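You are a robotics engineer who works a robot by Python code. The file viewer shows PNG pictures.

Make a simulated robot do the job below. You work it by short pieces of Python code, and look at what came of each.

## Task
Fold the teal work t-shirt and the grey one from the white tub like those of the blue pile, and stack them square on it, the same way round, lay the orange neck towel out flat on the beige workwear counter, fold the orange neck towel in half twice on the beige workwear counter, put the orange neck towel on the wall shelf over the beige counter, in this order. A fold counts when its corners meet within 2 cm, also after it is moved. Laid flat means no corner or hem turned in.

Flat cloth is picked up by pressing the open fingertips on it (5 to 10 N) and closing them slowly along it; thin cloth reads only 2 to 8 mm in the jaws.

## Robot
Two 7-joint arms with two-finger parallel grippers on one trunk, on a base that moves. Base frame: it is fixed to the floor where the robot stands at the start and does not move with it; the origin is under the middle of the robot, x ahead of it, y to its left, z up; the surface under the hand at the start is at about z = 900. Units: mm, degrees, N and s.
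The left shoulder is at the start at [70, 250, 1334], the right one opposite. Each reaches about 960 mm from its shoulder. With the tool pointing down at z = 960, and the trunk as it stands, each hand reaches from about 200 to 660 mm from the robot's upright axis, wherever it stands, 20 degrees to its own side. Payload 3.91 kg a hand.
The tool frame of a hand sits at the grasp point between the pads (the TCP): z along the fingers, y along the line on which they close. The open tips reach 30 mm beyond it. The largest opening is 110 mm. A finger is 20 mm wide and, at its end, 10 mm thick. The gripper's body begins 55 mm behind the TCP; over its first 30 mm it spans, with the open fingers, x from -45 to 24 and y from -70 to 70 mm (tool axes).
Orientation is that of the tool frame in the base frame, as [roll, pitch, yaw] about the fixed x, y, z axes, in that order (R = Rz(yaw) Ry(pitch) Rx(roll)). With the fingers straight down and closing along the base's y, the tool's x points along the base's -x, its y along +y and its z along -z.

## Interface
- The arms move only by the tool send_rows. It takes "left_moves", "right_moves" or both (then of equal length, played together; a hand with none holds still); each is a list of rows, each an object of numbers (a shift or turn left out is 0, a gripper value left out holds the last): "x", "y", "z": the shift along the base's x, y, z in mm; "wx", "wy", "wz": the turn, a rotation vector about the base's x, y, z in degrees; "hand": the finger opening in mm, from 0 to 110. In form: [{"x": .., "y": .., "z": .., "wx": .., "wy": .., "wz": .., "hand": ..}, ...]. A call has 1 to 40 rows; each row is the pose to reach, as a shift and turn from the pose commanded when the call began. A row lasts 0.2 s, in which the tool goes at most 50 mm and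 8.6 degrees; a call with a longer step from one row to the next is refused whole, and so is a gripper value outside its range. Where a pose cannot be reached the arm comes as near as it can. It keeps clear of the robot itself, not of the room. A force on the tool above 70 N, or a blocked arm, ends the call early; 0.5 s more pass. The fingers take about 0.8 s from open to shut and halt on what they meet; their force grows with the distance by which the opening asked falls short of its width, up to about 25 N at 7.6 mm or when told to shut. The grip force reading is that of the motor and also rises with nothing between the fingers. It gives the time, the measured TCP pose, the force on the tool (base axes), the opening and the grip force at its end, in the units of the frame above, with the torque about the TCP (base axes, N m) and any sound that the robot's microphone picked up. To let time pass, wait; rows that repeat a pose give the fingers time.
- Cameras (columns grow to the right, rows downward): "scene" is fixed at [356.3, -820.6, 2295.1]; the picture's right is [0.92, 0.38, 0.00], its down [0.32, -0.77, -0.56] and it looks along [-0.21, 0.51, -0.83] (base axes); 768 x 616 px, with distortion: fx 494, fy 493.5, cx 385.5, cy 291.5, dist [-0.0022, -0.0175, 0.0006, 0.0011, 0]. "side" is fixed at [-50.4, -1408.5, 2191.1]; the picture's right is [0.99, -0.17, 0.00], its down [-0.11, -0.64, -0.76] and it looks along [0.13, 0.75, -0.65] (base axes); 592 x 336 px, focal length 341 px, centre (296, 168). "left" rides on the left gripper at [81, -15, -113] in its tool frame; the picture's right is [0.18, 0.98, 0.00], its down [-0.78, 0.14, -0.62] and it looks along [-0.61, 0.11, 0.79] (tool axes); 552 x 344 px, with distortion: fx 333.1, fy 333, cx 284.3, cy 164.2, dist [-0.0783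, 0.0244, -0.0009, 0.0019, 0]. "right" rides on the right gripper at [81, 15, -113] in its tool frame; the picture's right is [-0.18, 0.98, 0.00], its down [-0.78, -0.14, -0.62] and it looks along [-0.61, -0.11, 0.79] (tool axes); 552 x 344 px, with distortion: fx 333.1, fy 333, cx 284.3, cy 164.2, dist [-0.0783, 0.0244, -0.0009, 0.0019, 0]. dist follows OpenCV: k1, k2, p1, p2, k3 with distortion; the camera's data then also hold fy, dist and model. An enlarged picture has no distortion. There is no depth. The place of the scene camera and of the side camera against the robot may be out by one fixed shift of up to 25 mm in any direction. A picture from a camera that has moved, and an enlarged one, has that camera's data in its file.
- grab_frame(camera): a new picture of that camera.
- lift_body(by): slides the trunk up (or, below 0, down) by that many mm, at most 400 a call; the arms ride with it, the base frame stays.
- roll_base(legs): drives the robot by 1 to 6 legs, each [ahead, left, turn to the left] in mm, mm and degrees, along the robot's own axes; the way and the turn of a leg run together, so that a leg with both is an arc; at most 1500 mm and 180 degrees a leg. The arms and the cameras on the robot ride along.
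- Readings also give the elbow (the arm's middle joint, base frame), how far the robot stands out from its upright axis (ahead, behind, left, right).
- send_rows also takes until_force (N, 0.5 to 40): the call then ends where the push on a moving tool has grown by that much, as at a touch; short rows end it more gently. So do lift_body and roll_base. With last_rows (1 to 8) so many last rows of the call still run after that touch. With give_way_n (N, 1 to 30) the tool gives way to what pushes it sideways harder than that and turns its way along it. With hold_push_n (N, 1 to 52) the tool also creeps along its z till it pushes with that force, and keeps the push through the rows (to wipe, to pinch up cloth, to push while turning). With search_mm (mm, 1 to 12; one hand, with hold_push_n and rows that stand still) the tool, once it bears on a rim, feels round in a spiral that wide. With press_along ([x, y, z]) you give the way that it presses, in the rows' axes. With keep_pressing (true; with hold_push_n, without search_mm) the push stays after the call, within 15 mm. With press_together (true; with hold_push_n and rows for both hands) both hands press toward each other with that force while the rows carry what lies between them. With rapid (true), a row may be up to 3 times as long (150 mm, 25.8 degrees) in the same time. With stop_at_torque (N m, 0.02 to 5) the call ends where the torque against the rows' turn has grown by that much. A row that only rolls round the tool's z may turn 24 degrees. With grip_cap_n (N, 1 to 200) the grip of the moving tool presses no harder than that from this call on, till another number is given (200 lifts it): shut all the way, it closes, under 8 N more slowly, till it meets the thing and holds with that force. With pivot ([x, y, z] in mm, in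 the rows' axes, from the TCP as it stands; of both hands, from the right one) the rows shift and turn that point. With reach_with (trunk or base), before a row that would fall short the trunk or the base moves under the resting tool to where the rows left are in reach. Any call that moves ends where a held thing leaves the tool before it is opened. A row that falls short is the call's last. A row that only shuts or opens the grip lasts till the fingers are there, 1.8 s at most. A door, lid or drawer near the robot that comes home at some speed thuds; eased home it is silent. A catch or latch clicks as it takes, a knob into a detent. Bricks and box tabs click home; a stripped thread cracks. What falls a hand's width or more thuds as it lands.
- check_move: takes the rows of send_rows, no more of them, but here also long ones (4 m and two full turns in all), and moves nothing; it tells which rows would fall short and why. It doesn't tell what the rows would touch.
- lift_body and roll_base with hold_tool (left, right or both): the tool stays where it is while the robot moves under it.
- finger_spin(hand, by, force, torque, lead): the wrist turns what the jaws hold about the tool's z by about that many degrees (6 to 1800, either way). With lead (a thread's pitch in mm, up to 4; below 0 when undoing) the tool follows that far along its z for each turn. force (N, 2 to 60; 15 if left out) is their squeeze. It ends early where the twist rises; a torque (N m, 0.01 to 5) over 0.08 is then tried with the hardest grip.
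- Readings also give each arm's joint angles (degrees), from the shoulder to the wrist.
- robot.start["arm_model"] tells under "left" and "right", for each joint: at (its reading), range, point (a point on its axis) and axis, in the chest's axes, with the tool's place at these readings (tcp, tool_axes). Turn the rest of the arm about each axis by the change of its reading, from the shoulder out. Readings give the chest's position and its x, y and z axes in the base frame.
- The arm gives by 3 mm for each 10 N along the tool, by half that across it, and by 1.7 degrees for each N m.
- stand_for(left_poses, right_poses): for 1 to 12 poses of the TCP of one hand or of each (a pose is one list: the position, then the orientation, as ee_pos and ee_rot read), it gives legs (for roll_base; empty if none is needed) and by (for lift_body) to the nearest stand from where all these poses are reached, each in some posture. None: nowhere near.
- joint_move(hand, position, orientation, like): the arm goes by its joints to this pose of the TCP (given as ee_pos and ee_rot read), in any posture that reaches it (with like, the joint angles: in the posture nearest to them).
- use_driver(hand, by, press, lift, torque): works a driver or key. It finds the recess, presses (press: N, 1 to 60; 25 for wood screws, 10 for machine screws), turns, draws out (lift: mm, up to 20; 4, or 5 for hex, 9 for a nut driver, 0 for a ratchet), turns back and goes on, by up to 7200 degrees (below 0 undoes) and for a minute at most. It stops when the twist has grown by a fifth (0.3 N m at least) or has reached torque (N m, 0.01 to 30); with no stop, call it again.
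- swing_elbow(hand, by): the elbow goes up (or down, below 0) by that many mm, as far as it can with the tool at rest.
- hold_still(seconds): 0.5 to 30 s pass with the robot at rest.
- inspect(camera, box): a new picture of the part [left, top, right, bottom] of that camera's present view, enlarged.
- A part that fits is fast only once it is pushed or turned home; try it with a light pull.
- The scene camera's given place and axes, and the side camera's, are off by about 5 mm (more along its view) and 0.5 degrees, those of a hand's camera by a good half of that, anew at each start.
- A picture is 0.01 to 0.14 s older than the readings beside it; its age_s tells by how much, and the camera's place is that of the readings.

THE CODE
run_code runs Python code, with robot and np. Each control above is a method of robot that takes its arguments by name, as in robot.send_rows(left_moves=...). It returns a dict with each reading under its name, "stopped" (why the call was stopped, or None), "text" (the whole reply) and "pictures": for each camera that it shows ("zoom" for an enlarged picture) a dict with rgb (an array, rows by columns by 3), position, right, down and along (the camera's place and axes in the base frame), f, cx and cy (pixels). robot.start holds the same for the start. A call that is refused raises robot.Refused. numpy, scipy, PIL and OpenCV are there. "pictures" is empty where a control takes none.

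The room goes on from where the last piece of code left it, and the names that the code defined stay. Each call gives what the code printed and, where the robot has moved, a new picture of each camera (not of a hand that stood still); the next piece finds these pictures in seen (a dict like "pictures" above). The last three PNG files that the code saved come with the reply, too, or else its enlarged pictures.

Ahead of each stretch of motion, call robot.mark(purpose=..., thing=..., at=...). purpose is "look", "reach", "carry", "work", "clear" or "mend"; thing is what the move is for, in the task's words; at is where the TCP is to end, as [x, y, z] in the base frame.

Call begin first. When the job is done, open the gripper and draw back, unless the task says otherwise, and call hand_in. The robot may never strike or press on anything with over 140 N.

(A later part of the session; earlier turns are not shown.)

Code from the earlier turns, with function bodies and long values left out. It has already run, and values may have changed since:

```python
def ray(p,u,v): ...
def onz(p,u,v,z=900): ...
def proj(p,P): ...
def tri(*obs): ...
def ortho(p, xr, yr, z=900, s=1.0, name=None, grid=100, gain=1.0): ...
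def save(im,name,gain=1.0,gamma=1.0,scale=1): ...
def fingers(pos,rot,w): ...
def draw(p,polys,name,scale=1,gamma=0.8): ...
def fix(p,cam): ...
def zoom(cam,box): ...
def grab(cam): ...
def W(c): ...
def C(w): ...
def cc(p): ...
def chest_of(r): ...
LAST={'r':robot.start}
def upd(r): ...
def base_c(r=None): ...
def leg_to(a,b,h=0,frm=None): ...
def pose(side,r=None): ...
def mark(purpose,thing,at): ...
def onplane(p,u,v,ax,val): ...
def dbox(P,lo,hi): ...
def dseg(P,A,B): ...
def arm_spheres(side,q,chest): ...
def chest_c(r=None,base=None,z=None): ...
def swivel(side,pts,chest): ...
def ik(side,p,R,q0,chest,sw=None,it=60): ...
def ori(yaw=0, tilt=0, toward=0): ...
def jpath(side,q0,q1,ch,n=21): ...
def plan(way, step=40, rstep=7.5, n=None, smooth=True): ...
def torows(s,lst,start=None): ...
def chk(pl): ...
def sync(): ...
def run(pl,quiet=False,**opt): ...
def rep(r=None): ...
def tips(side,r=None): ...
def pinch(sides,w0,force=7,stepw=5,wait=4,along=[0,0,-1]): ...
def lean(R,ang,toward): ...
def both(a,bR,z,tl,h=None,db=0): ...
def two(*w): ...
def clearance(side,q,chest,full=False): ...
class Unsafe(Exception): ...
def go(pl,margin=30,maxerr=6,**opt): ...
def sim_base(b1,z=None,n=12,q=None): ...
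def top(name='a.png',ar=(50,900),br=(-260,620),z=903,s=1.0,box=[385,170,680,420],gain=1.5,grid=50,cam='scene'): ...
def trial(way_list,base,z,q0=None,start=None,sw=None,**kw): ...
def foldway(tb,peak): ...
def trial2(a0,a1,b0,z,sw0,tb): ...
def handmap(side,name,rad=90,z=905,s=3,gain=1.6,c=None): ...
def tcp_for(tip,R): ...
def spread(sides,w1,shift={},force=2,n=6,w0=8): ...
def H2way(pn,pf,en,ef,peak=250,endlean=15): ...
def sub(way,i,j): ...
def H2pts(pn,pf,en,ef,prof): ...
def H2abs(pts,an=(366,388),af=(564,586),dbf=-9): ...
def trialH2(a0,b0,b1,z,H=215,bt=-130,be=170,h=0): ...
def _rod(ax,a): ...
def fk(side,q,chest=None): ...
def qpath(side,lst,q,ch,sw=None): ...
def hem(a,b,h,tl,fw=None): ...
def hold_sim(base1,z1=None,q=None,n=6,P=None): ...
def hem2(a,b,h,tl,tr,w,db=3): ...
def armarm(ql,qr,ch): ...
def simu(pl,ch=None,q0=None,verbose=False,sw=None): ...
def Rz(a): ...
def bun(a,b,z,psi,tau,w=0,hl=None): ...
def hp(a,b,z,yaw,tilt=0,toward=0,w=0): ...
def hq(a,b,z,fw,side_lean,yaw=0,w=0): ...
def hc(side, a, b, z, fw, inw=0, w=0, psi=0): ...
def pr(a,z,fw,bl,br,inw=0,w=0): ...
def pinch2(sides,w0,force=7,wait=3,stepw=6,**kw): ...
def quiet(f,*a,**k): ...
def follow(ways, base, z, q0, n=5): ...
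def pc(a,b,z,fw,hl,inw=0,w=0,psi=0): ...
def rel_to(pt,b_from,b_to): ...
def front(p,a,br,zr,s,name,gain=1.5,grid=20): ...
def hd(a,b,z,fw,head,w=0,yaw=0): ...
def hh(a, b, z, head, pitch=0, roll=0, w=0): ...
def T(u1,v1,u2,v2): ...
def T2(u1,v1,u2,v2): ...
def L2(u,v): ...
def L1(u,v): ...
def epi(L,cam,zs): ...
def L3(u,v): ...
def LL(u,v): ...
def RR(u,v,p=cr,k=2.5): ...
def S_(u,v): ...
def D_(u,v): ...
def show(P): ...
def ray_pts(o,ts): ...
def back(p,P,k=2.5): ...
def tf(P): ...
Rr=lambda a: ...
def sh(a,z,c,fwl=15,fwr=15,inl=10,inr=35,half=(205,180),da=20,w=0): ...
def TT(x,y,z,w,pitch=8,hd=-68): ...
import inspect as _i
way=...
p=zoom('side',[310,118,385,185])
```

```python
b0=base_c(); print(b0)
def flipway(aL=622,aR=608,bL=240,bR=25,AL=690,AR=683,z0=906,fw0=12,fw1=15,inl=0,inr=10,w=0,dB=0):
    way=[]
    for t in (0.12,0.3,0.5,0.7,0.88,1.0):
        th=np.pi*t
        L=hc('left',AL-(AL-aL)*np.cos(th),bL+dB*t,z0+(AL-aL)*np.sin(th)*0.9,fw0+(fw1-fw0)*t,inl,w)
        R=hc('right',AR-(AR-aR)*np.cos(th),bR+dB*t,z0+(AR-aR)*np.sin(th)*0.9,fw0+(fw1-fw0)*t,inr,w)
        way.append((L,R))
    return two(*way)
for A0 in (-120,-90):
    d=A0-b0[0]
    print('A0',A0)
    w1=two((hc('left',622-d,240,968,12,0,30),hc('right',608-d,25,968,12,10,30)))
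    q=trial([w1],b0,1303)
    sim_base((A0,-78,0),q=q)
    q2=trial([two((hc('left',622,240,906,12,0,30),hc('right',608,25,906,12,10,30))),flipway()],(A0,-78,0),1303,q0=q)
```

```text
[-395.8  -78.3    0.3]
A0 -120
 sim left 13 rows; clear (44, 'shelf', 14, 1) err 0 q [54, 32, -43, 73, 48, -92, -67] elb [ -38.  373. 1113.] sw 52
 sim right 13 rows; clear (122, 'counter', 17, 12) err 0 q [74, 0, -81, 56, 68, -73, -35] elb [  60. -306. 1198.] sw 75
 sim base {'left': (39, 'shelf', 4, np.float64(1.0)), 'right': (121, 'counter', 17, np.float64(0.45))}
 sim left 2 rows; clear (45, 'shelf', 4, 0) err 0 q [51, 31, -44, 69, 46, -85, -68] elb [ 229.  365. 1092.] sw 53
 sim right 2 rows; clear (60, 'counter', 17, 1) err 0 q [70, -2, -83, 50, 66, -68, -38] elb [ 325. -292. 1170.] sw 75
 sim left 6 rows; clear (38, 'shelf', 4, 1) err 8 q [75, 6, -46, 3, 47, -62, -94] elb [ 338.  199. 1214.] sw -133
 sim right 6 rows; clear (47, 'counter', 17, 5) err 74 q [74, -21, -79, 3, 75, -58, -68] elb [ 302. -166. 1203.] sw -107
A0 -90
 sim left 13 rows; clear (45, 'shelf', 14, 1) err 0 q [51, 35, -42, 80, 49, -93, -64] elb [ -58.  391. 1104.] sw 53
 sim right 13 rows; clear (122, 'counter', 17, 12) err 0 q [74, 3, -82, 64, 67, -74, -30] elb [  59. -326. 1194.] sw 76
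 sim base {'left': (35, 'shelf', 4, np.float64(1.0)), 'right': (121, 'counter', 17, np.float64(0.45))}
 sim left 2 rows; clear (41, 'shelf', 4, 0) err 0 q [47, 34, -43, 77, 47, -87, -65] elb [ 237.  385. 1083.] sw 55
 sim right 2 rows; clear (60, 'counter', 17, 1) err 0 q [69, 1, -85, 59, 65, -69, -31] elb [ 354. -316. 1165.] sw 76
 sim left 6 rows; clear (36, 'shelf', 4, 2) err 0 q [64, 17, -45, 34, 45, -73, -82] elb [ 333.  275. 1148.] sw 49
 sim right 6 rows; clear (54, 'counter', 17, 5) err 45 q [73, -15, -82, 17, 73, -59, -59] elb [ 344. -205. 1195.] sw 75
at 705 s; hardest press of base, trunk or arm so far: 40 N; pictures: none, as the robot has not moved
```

```python
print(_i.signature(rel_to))
def relP(P,bf,bt):
    # pose P (tcp,R,w) given for base bf -> same pose relative to base bt
    th=np.radians(bt[2]-bf[2]); Rm=np.array([[np.cos(th),-np.sin(th),0],[np.sin(th),np.cos(th),0],[0,0,1]])
    p=np.array(P[0],float)-np.array([bf[0],bf[1],0]); return (Rm@p+np.array([bt[0],bt[1],0]),Rm@P[1],P[2])
for S in ((-85,-70,9),(-70,-75,6),(-100,-70,12)):
    print('S',S)
    L=hc('left',622,240,965,14,0,30);R=hc('right',608,25,965,14,12,30)
    w1=two((relP(L,S,b0),relP(R,S,b0)))
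    q=trial([w1],b0,1303,sw={'left':35} if False else None)
    sim_base(S,q=q)
    q2=trial([two((hc('left',622,240,906,14,0,30),hc('right',608,25,906,14,12,30))),flipway(fw0=14,fw1=20,inr=12)],S,1303,q0=q)
```

```text
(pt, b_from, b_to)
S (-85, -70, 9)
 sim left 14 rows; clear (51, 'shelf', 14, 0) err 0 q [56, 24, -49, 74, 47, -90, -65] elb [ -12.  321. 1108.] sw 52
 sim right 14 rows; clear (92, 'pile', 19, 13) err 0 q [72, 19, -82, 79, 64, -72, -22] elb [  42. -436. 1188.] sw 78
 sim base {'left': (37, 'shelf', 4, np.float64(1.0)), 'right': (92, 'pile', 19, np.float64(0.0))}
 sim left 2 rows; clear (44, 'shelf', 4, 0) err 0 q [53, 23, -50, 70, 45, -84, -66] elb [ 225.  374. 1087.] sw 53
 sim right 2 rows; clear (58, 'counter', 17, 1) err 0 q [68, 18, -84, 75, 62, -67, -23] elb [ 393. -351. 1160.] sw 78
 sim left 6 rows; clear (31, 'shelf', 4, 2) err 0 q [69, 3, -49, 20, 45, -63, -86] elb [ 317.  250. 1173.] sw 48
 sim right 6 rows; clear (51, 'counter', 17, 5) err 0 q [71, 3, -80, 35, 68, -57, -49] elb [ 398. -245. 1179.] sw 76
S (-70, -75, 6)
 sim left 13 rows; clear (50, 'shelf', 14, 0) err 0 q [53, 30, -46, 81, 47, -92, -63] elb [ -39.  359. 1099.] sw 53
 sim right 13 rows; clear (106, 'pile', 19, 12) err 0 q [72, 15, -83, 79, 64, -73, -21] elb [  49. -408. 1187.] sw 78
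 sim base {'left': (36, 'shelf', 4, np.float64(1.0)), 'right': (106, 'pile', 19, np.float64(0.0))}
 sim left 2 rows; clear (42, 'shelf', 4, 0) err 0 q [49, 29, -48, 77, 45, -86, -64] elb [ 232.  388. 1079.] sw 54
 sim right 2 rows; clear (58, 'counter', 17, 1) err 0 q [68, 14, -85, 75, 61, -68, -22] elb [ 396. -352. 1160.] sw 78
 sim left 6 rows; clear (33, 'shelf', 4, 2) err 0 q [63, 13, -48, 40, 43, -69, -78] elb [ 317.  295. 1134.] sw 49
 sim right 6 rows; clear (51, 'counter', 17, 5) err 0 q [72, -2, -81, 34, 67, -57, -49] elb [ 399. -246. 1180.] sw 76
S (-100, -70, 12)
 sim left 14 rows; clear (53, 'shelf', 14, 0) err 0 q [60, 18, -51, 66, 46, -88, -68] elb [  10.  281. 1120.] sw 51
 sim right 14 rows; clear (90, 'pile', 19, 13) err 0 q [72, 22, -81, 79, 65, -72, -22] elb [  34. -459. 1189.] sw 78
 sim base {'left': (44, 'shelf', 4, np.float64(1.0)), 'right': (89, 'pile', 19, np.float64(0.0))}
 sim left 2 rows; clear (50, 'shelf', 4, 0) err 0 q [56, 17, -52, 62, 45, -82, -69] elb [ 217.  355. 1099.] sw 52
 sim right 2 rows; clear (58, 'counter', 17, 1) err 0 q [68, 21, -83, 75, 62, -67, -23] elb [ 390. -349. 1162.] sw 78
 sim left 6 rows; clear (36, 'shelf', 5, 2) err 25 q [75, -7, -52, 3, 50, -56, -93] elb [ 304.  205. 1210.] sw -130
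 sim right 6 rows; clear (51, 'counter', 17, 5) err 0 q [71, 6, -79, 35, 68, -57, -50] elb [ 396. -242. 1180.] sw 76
at 705 s; hardest press of base, trunk or arm so far: 40 N; pictures: none, as the robot has not moved
```

```python
S=(-70,-75,6)
mark('reach','grey t-shirt',(620,240,906))
L=hc('left',622,240,965,14,0,30);R=hc('right',608,25,965,14,12,30)
r=go(plan(two((relP(L,S,b0),relP(R,S,b0)))),margin=30)
if swivel('left',np.array(LAST['r']['left_joint angles']),chest_c())>45 if False else True:
    r=upd(robot.swing_elbow(hand='left',by=-45)); sync(); rep()
c=sim_base(S); print(c)
```

```text
sim left 13 rows; clear (48, 'shelf', 14, 0) err 0 q [53, 29, -47, 82, 47, -92, -62] elb [ -36.  363. 1097.] sw 53
 sim right 13 rows; clear (106, 'pile', 19, 12) err 0 q [72, 16, -83, 80, 64, -73, -21] elb [  51. -409. 1187.] sw 78
t 708.6 stopped: None | base [-395.8  -78.4    0.3] chest z 1302.7
  left tcp [317.3 167.  993.4] z [0.24, -0.03, -0.97] y [0.97, -0.1, 0.24] F [-0.8  0.4  0.5] w 30.0 g 0.0 elb [ -39.  364. 1097.] q [52, 30, -46, 83, 48, -92, -62] sw 53 clr 101 shelf
  right tcp [281.6 -52.1 992.7] z [0.25, 0.18, -0.95] y [-0.97, 0.1, -0.24] F [-0.7  0.1  0.5] w 30.3 g 0.1 elb [  49. -412. 1187.] q [72, 16, -83, 81, 64, -73, -20] sw 78 clr 107 pile
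  extra {'hardest press of base, trunk or arm so far': '40 N', 'stops so far': 1}
t 709.7 stopped: None | base [-395.8  -78.4    0.3] chest z 1302.8
  left tcp [317.1 166.7 993. ] z [0.24, -0.03, -0.97] y [0.97, -0.09, 0.24] F [-0.9  0.2  0.6] w 30.0 g 0.1 elb [ -50.  315. 1049.] q [45, 22, -30, 83, 34, -100, -70] sw 36 clr 118 counter
  right tcp [281.9 -51.8 992.4] z [0.25, 0.18, -0.95] y [-0.97, 0.1, -0.24] F [-0.6 -0.   0.4] w 30.3 g 0.1 elb [  49. -412. 1187.] q [72, 16, -83, 80, 64, -73, -20] sw 78 clr 107 pile
  extra {'hardest press of base, trunk or arm so far': '40 N', 'stops so far': 1}
 sim base {'left': (71, 'shelf', 3, np.float64(1.0)), 'right': (106, 'pile', 19, np.float64(0.0))}
70.63530473498292
at 710 s; hardest press of base, trunk or arm so far: 40 N; pictures: scene, right, left, side
```

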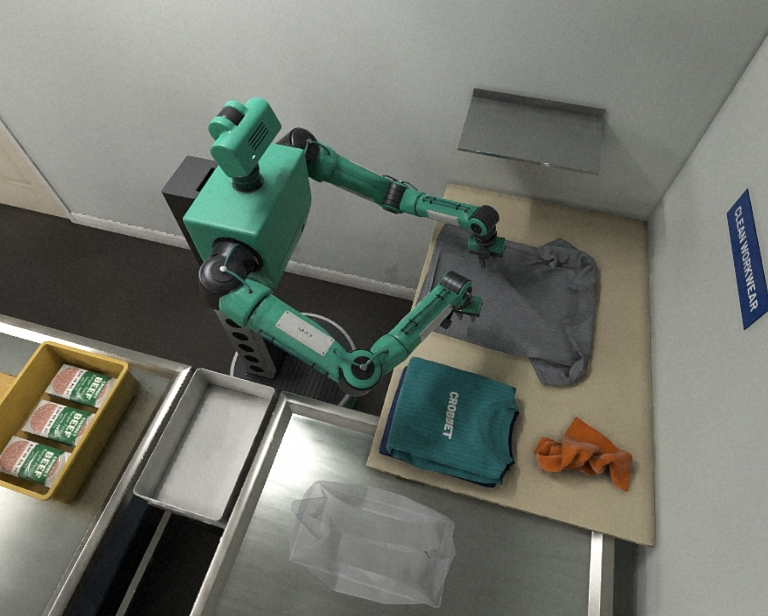

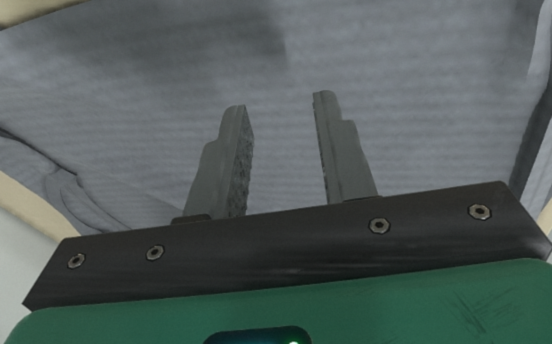

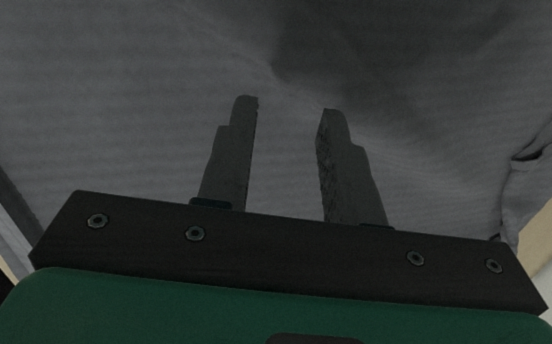

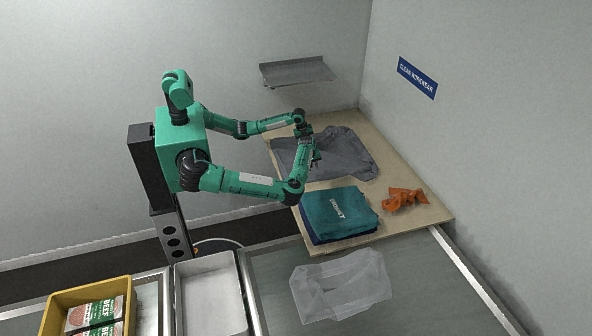

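```python
r=upd(robot.roll_base(legs=[leg_to(*S)])); sync(); rep()
print(tips('left'),tips('right'))
handmap('left','l.png',rad=110,z=908,s=4,gain=2.4,c=(620,250))
handmap('right','r.png',rad=110,z=908,s=4,gain=1.6,c=(610,20))
```

```text
t 712.4 stopped: None | base [-59.  -69.8   6.1] chest z 1303.0
  left tcp [621.2 244.3 994.4] z [0.24, -0.0, -0.97] y [0.97, 0.01, 0.24] F [-0.5  0.5  0.6] w 30.0 g 0.0 elb [ 243.  354. 1049.] q [45, 22, -30, 83, 34, -100, -70] sw 36 clr 61 shelf
  right tcp [608.9  23.2 994. ] z [0.23, 0.21, -0.95] y [-0.97, -0.0, -0.24] F [-0.5  0.6  0.3] w 30.3 g 0.0 elb [ 417. -359. 1188.] q [72, 16, -83, 81, 64, -73, -20] sw 78 clr 119 counter
  extra {'hardest press of base, trunk or arm so far': '40 N', 'stops so far': 1}
[628.5 244.3 965.3] [616.   29.5 965.5]
left tips [628.5 244.3 965.3]
right tips [616.   29.5 965.5]
at 712 s; hardest press of base, trunk or arm so far: 40 N; pictures: scene, right, left, side, l.png, r.png
```

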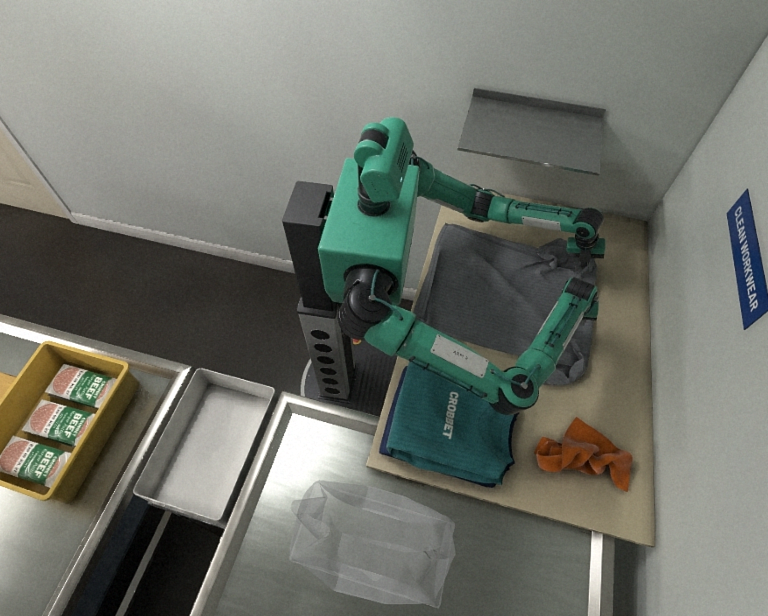

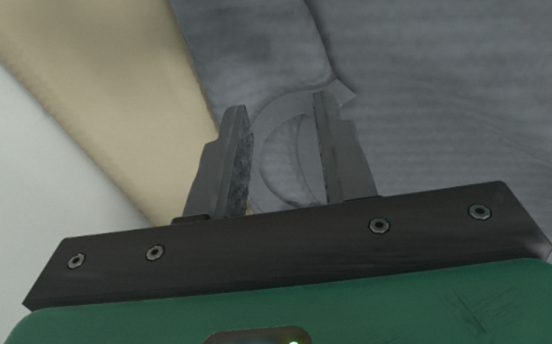

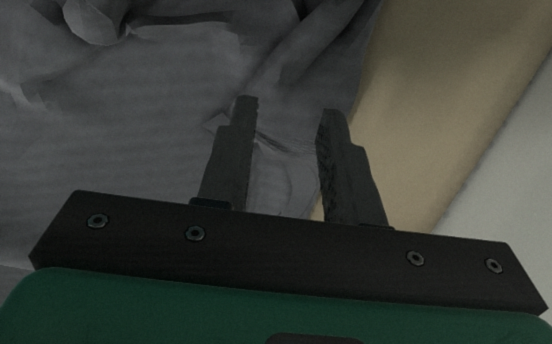

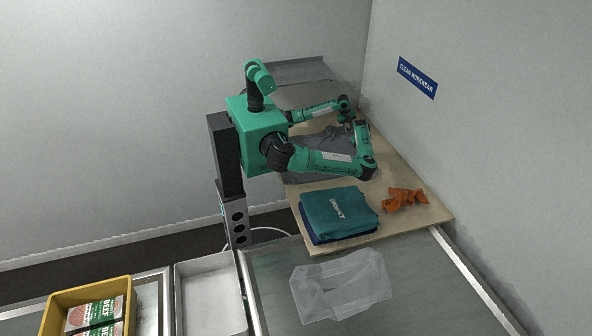

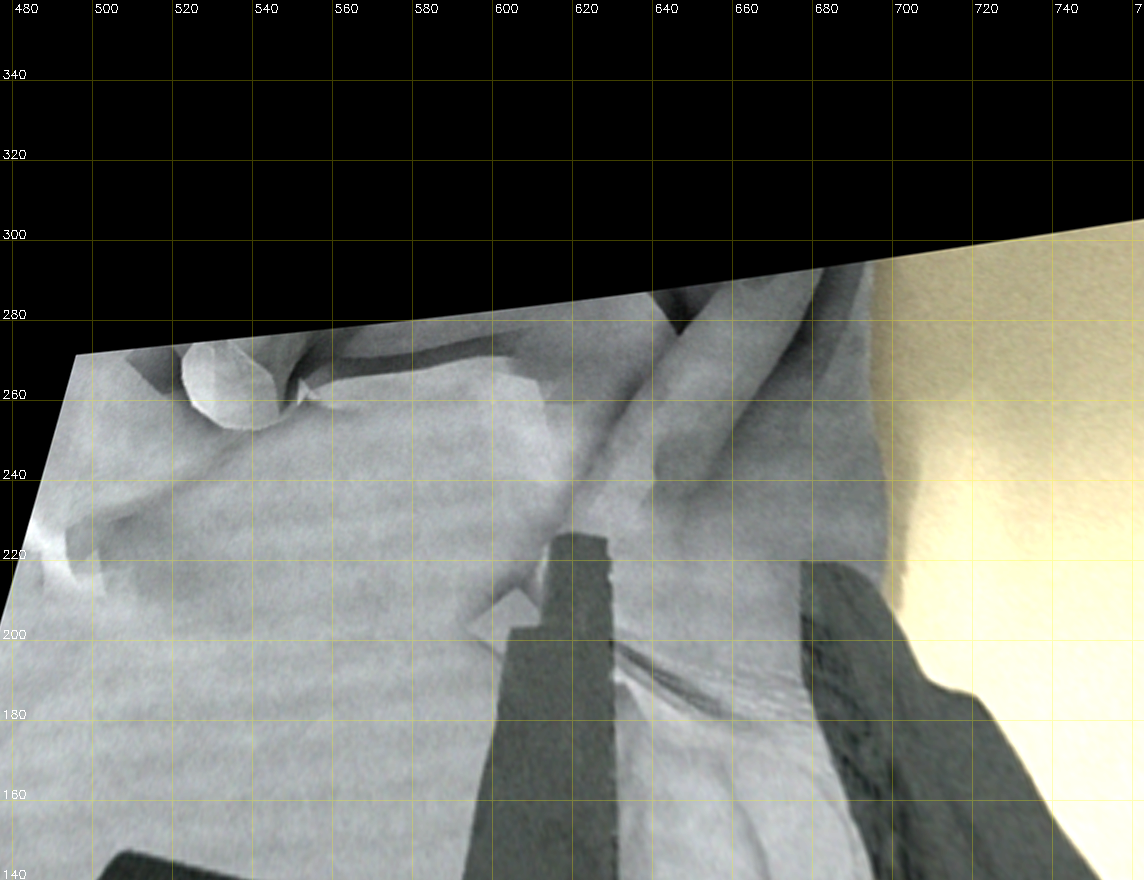

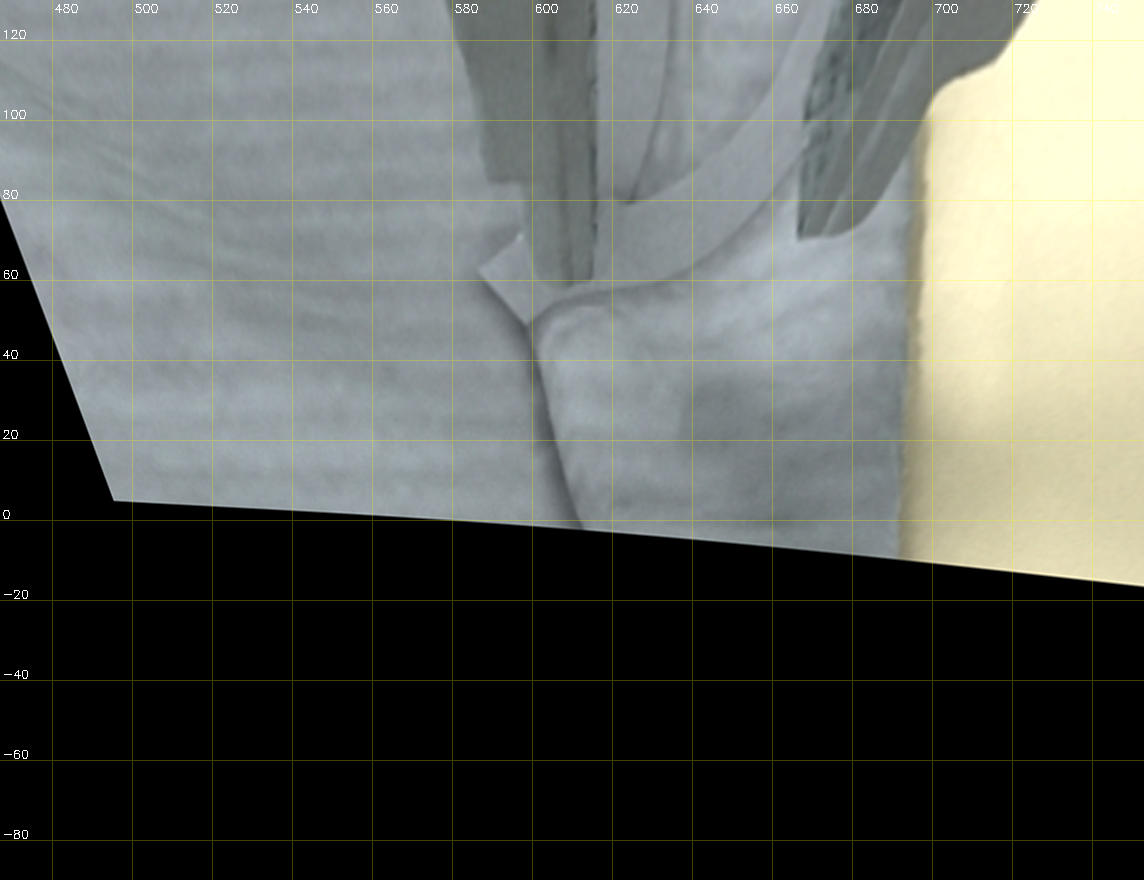

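```python
pl=plan(two((hc('left',627,232,922,2,0,36),hc('right',616,27,922,2,2,36))),step=25)
r=go(pl,margin=25)
pl=plan(two((hc('left',627,232,900,2,0,36),hc('right',616,27,901,2,2,36))),n=5)
r=go(pl,margin=25,until_force=2.5)
print(tips('left'),tips('right'))
save(grab('left')['rgb'],'l.png',scale=2,gain=2)
save(grab('right')['rgb'],'r.png',scale=2,gain=1.3)
```

```text
sim left 3 rows; clear (61, 'shelf', 3, 0) err 0 q [49, 17, -33, 69, 36, -103, -73] elb [ 270.  326. 1061.] sw 36
 sim right 3 rows; clear (85, 'counter', 17, 2) err 0 q [72, 7, -85, 63, 72, -82, -28] elb [ 419. -297. 1183.] sw 79
t 714.2 stopped: None | base [-58.9 -70.    6.1] chest z 1302.8
  left tcp [627.6 232.5 951.2] z [0.03, -0.0, -1.0] y [1.0, -0.0, 0.03] F [-0.8  0.4  0.2] w 35.9 g 0.0 elb [ 268.  326. 1060.] q [48, 17, -33, 70, 36, -104, -73] sw 36 clr 62 shelf
  right tcp [615.8  25.9 951.2] z [0.03, 0.04, -1.0] y [-1.0, -0.0, -0.03] F [-0.7  0.4  0.5] w 36.6 g 0.0 elb [ 418. -301. 1182.] q [72, 8, -84, 64, 72, -82, -27] sw 78 clr 87 counter
  extra {'hardest press of base, trunk or arm so far': '40 N', 'stops so far': 1}
 sim left 5 rows; clear (63, 'counter', 18, 4) err 0 q [47, 17, -33, 68, 35, -101, -74] elb [ 267.  324. 1054.] sw 36
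 sim right 5 rows; clear (64, 'counter', 17, 4) err 0 q [71, 7, -85, 62, 71, -80, -28] elb [ 417. -294. 1171.] sw 78
t 715.9 stopped: stopped in row 5 (right hand): the force on the tool changed by as much as was asked; the commanded pose now lies on the row's line, as far along as the tool got | base [-58.9 -70.    6.1] chest z 1302.7
  left tcp [626.4 233.1 935.5] z [0.03, -0.0, -1.0] y [1.0, -0.0, 0.03] F [-0.6  0.5  0.9] w 35.9 g 0.0 elb [ 264.  326. 1055.] q [48, 17, -33, 69, 36, -102, -73] sw 36 clr 64 shelf
  right tcp [616.6  25.5 936.8] z [0.03, 0.03, -1.0] y [-1.0, -0.0, -0.03] F [-1.   0.   2.6] w 35.5 g 0.1 elb [ 416. -297. 1175.] q [71, 7, -85, 62, 71, -81, -28] sw 78 clr 72 counter
  extra {'hardest press of base, trunk or arm so far': '40 N', 'stops so far': 1, 'stopped in row 5 (right hand)': "the force on the tool changed by as much as was asked; the commanded pose now lies on the row's line, as far along as the tool got"}
[627.4 233.  905.5] [617.6  26.4 906.8]
at 716 s; hardest press of base, trunk or arm so far: 40 N; pictures: scene, right, left, side, l.png, r.png
```

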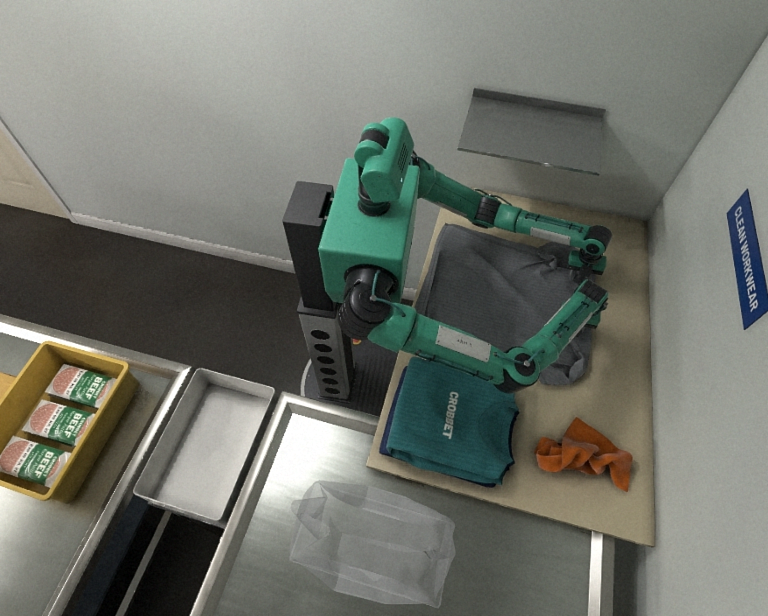

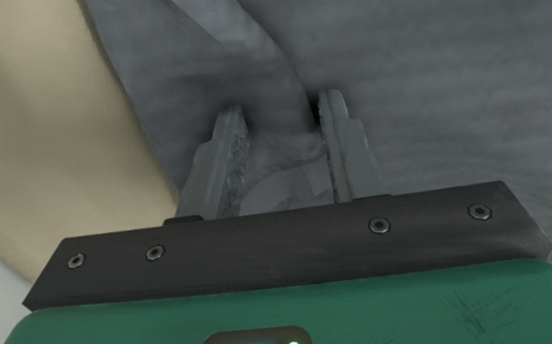

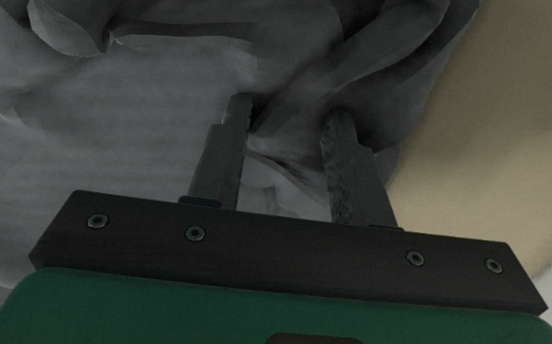

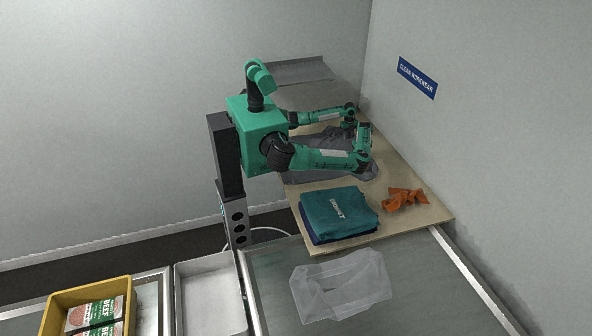

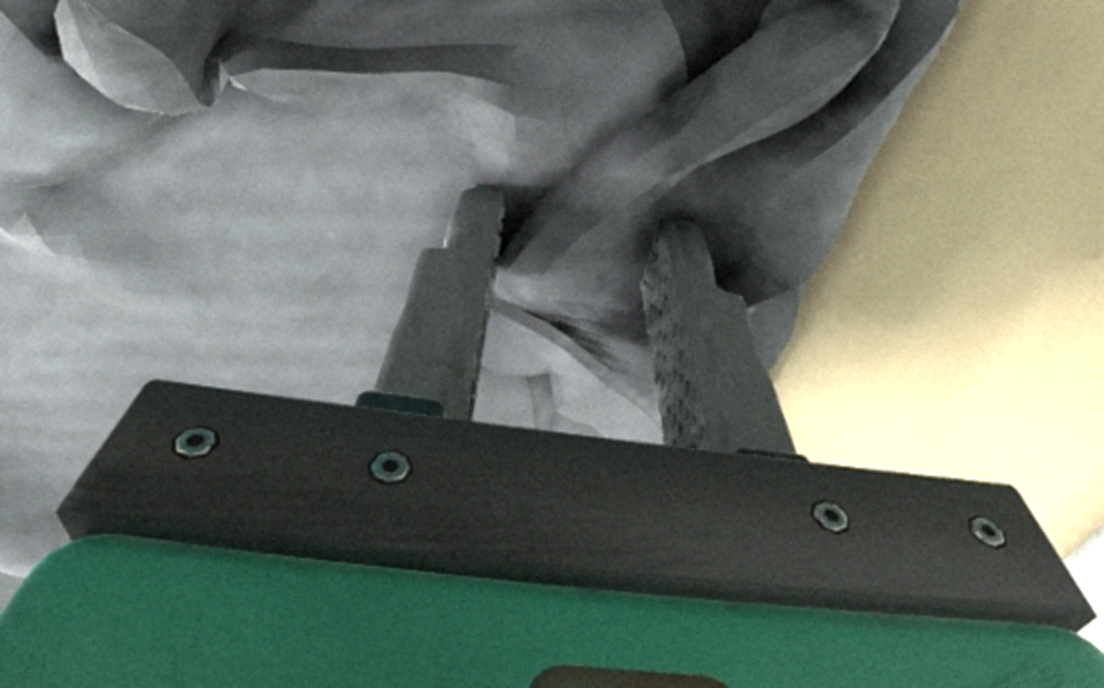

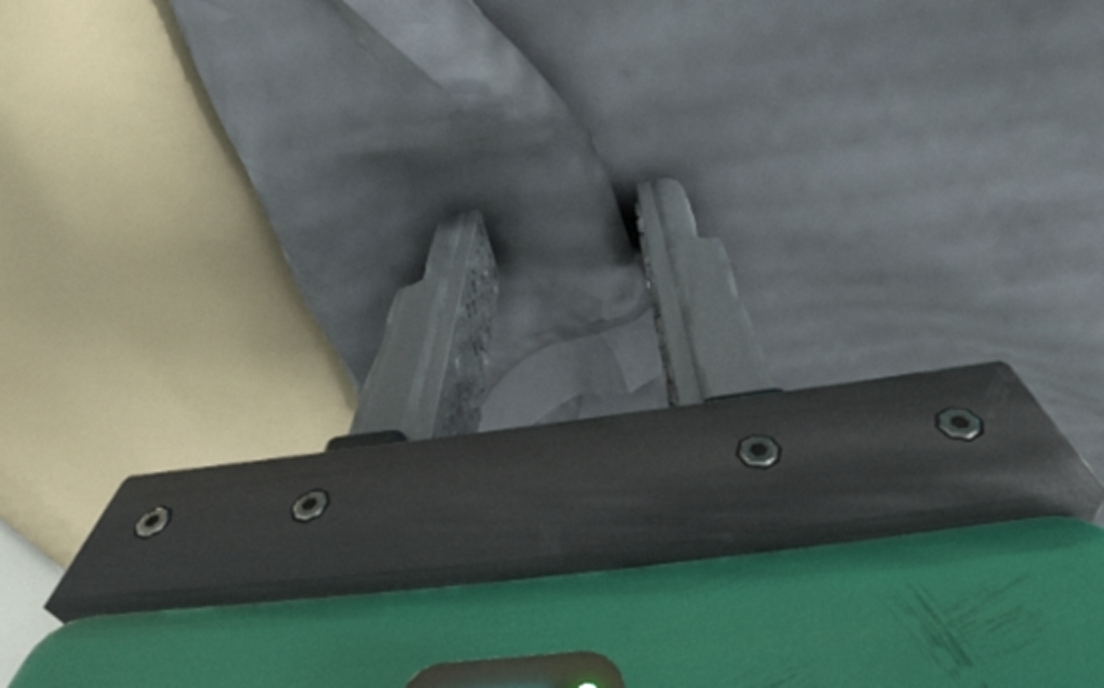

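```python
r=pinch2(['left','right'],36,force=2.5,wait=1)
mark('work','grey t-shirt',(760,232,910))
pl=plan(two((hc('left',633,232,930,4,0,0),hc('right',622,27,930,4,3,0)),(hc('left',652,232,955,7,0,0),hc('right',643,27,957,7,5,0))),step=18)
r=go(pl,margin=25)
save(grab('left')['rgb'],'l.png',scale=2,gain=2)
save(grab('right')['rgb'],'r.png',scale=2,gain=1.3)
p=zoom('side',[305,105,390,190]); save(p['rgb'],'s.png',gain=1.6,scale=2)
```

```text
t 718.8 stopped: None | base [-58.9 -70.    6.1] chest z 1302.7
  left tcp [626.2 232.7 935. ] z [0.03, -0.0, -1.0] y [1.0, -0.0, 0.03] F [-0.5 -0.1  1.9] w 3.3 g 25.4 elb [ 264.  326. 1055.] q [48, 17, -33, 69, 36, -102, -73] sw 36 clr 65 shelf
  right tcp [615.9  26.3 936.8] z [0.04, 0.03, -1.0] y [-1.0, -0.0, -0.04] F [-1.2  0.8  2.6] w 4.4 g 25.7 elb [ 416. -296. 1175.] q [71, 7, -85, 62, 70, -82, -28] sw 78 clr 71 counter
  extra {'left_mean force': [-0.28, 0.28, 2.33], 'right_mean force': [-0.47, 0.08, 2.64], 'hardest press of base, trunk or arm so far': '40 N', 'stops so far': 1}
 sim left 4 rows; clear (58, 'shelf', 3, 3) err 0 q [51, 17, -33, 70, 35, -101, -73] elb [ 281.  327. 1073.] sw 36
 sim right 4 rows; clear (83, 'counter', 17, 0) err 0 q [74, 9, -83, 65, 70, -80, -28] elb [ 425. -309. 1196.] sw 78
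t 720.8 stopped: None | base [-58.9 -70.    6.1] chest z 1302.7
  left tcp [648.2 231.7 983.6] z [0.12, 0.0, -0.99] y [0.99, 0.0, 0.12] F [-0.6 -0.   0.1] w 3.3 g 25.9 elb [ 278.  327. 1073.] q [51, 17, -33, 71, 35, -102, -73] sw 36 clr 58 shelf
  right tcp [639.3  23.5 986.5] z [0.12, 0.09, -0.99] y [-0.99, 0.01, -0.12] F [-0.5  0.7  0.3] w 4.4 g 24.9 elb [ 422. -314. 1195.] q [74, 9, -82, 66, 69, -80, -27] sw 77 clr 118 counter
  extra {'hardest press of base, trunk or arm so far': '40 N', 'stops so far': 1}
at 721 s; hardest press of base, trunk or arm so far: 40 N; pictures: scene, right, left, side, l.png, r.png, s.png
```

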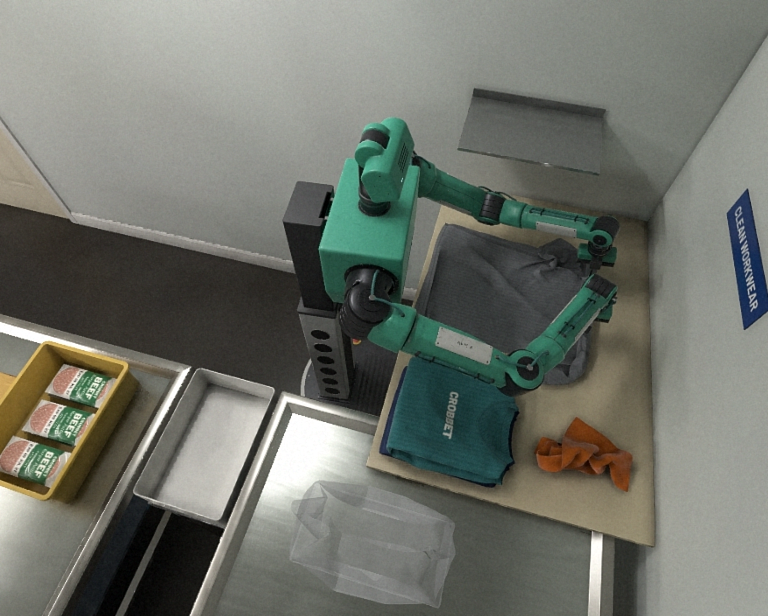

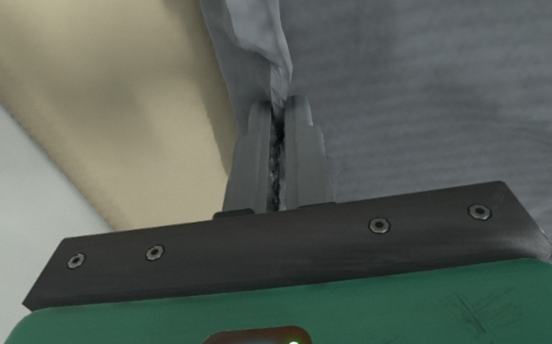

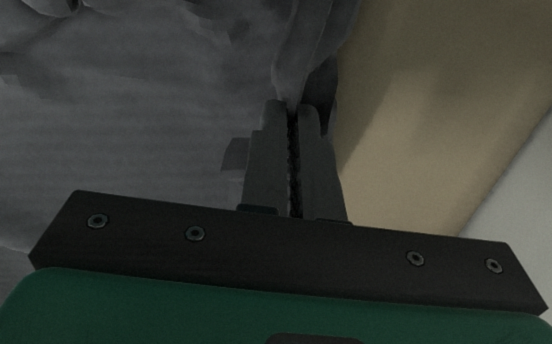

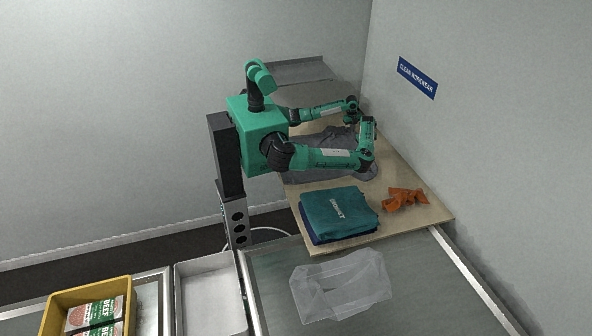

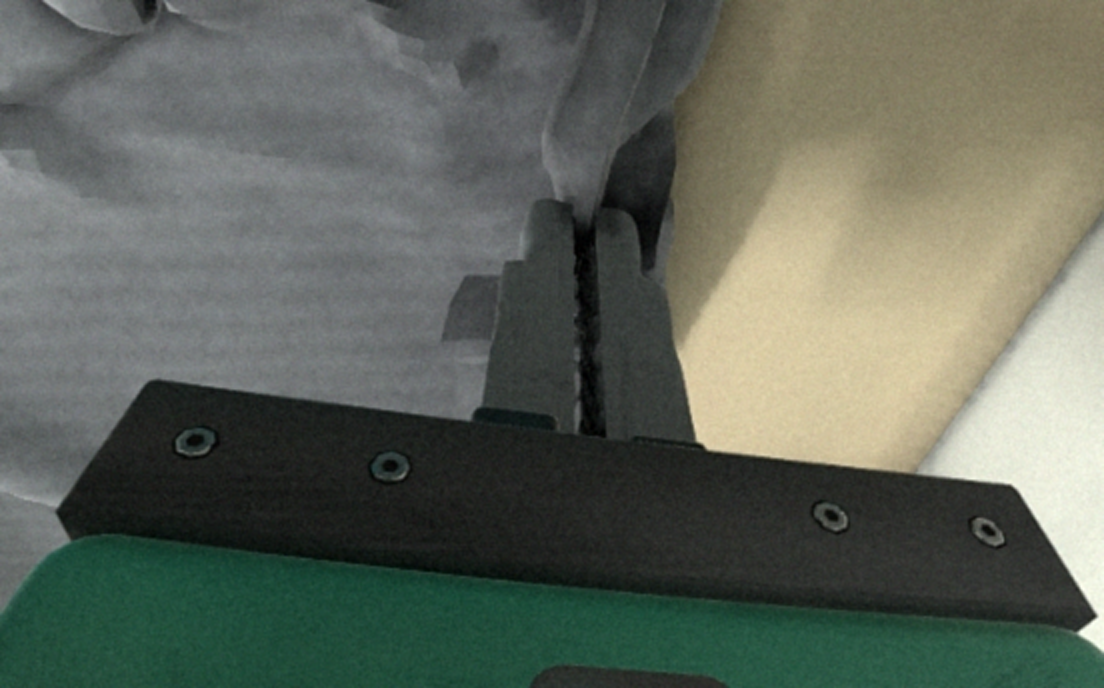

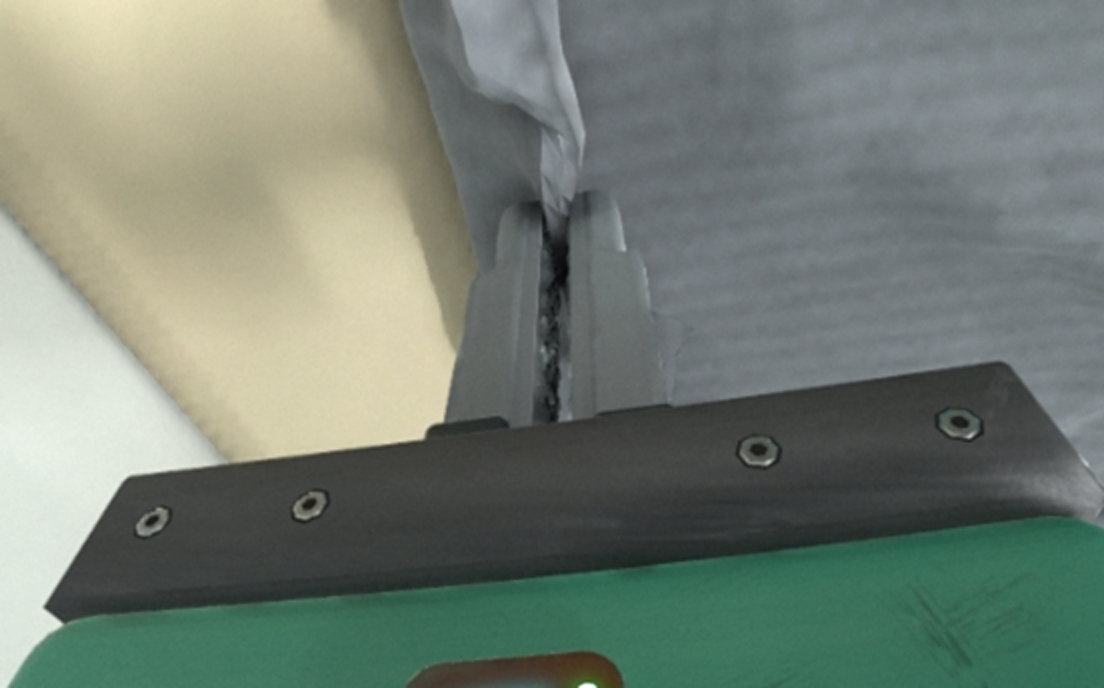

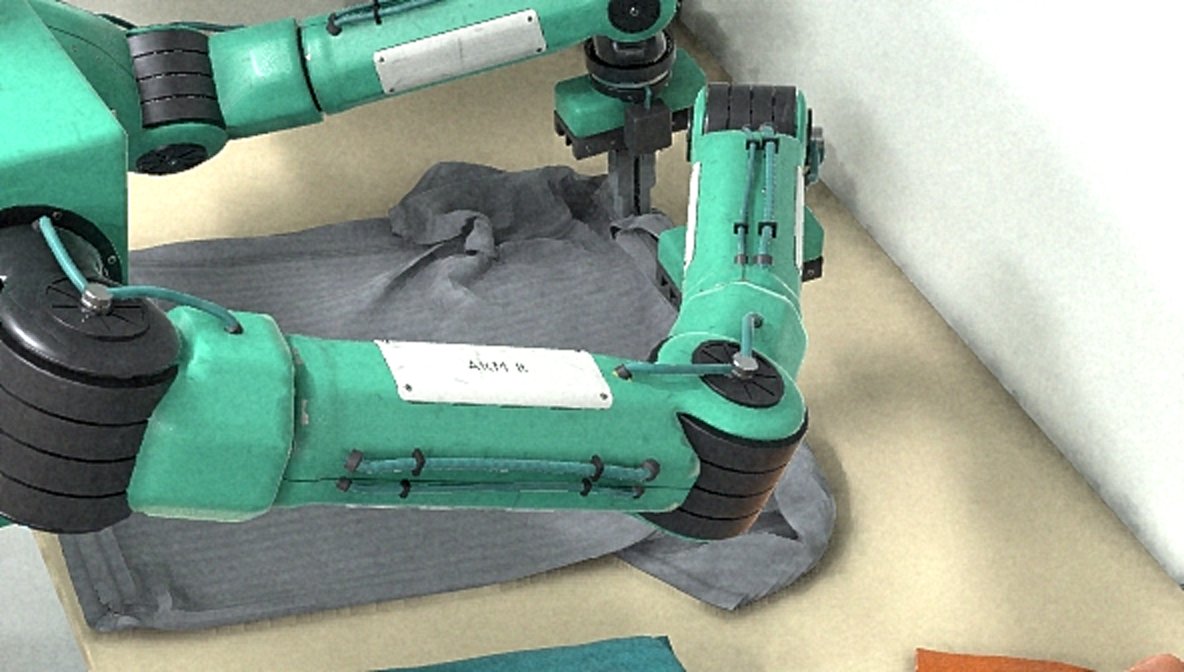

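```python
way=two((hc('left',690,235,966,9,0,0),hc('right',685,29,968,9,7,0)),(hc('left',732,238,950,11,0,0),hc('right',730,32,950,12,10,0)),(hc('left',760,241,926,12,0,0),hc('right',757,35,926,15,12,0)),(hc('left',772,243,913,12,0,0),hc('right',768,37,915,16,12,0)))
r=go(plan(way,step=18),margin=25)
save(grab('left')['rgb'],'l.png',scale=2,gain=2)
save(grab('right')['rgb'],'r.png',scale=2,gain=1.3)
top('s1.png',(100,900),(-300,500),905,1.35,[350,170,680,440])
```

```text
sim left 9 rows; clear (44, 'fwall', 17, 8) err 0 q [68, 4, -34, 22, 33, -74, -88] elb [ 358.  245. 1169.] sw 34
 sim right 9 rows; clear (56, 'fwall', 18, 8) err 0 q [73, -4, -78, 29, 70, -61, -53] elb [ 413. -222. 1188.] sw 73
t 723.9 stopped: None | base [-58.9 -70.    6.1] chest z 1302.7
  left tcp [765.3 243.7 942.2] z [0.21, 0.0, -0.98] y [0.98, -0.0, 0.21] F [-0.5 -0.2  0.9] w 3.3 g 25.0 elb [ 351.  251. 1160.] q [67, 5, -34, 26, 32, -76, -87] sw 34 clr 47 fwall
  right tcp [759.9  31.7 943.6] z [0.27, 0.21, -0.94] y [-0.96, -0.0, -0.27] F [-0.6  0.3  1. ] w 4.4 g 24.6 elb [ 411. -228. 1186.] q [72, -3, -77, 31, 68, -62, -52] sw 72 clr 58 fwall
  extra {'hardest press of base, trunk or arm so far': '40 N', 'stops so far': 1}
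at 724 s; hardest press of base, trunk or arm so far: 40 N; pictures: scene, right, left, side, l.png, r.png, s1.png
```

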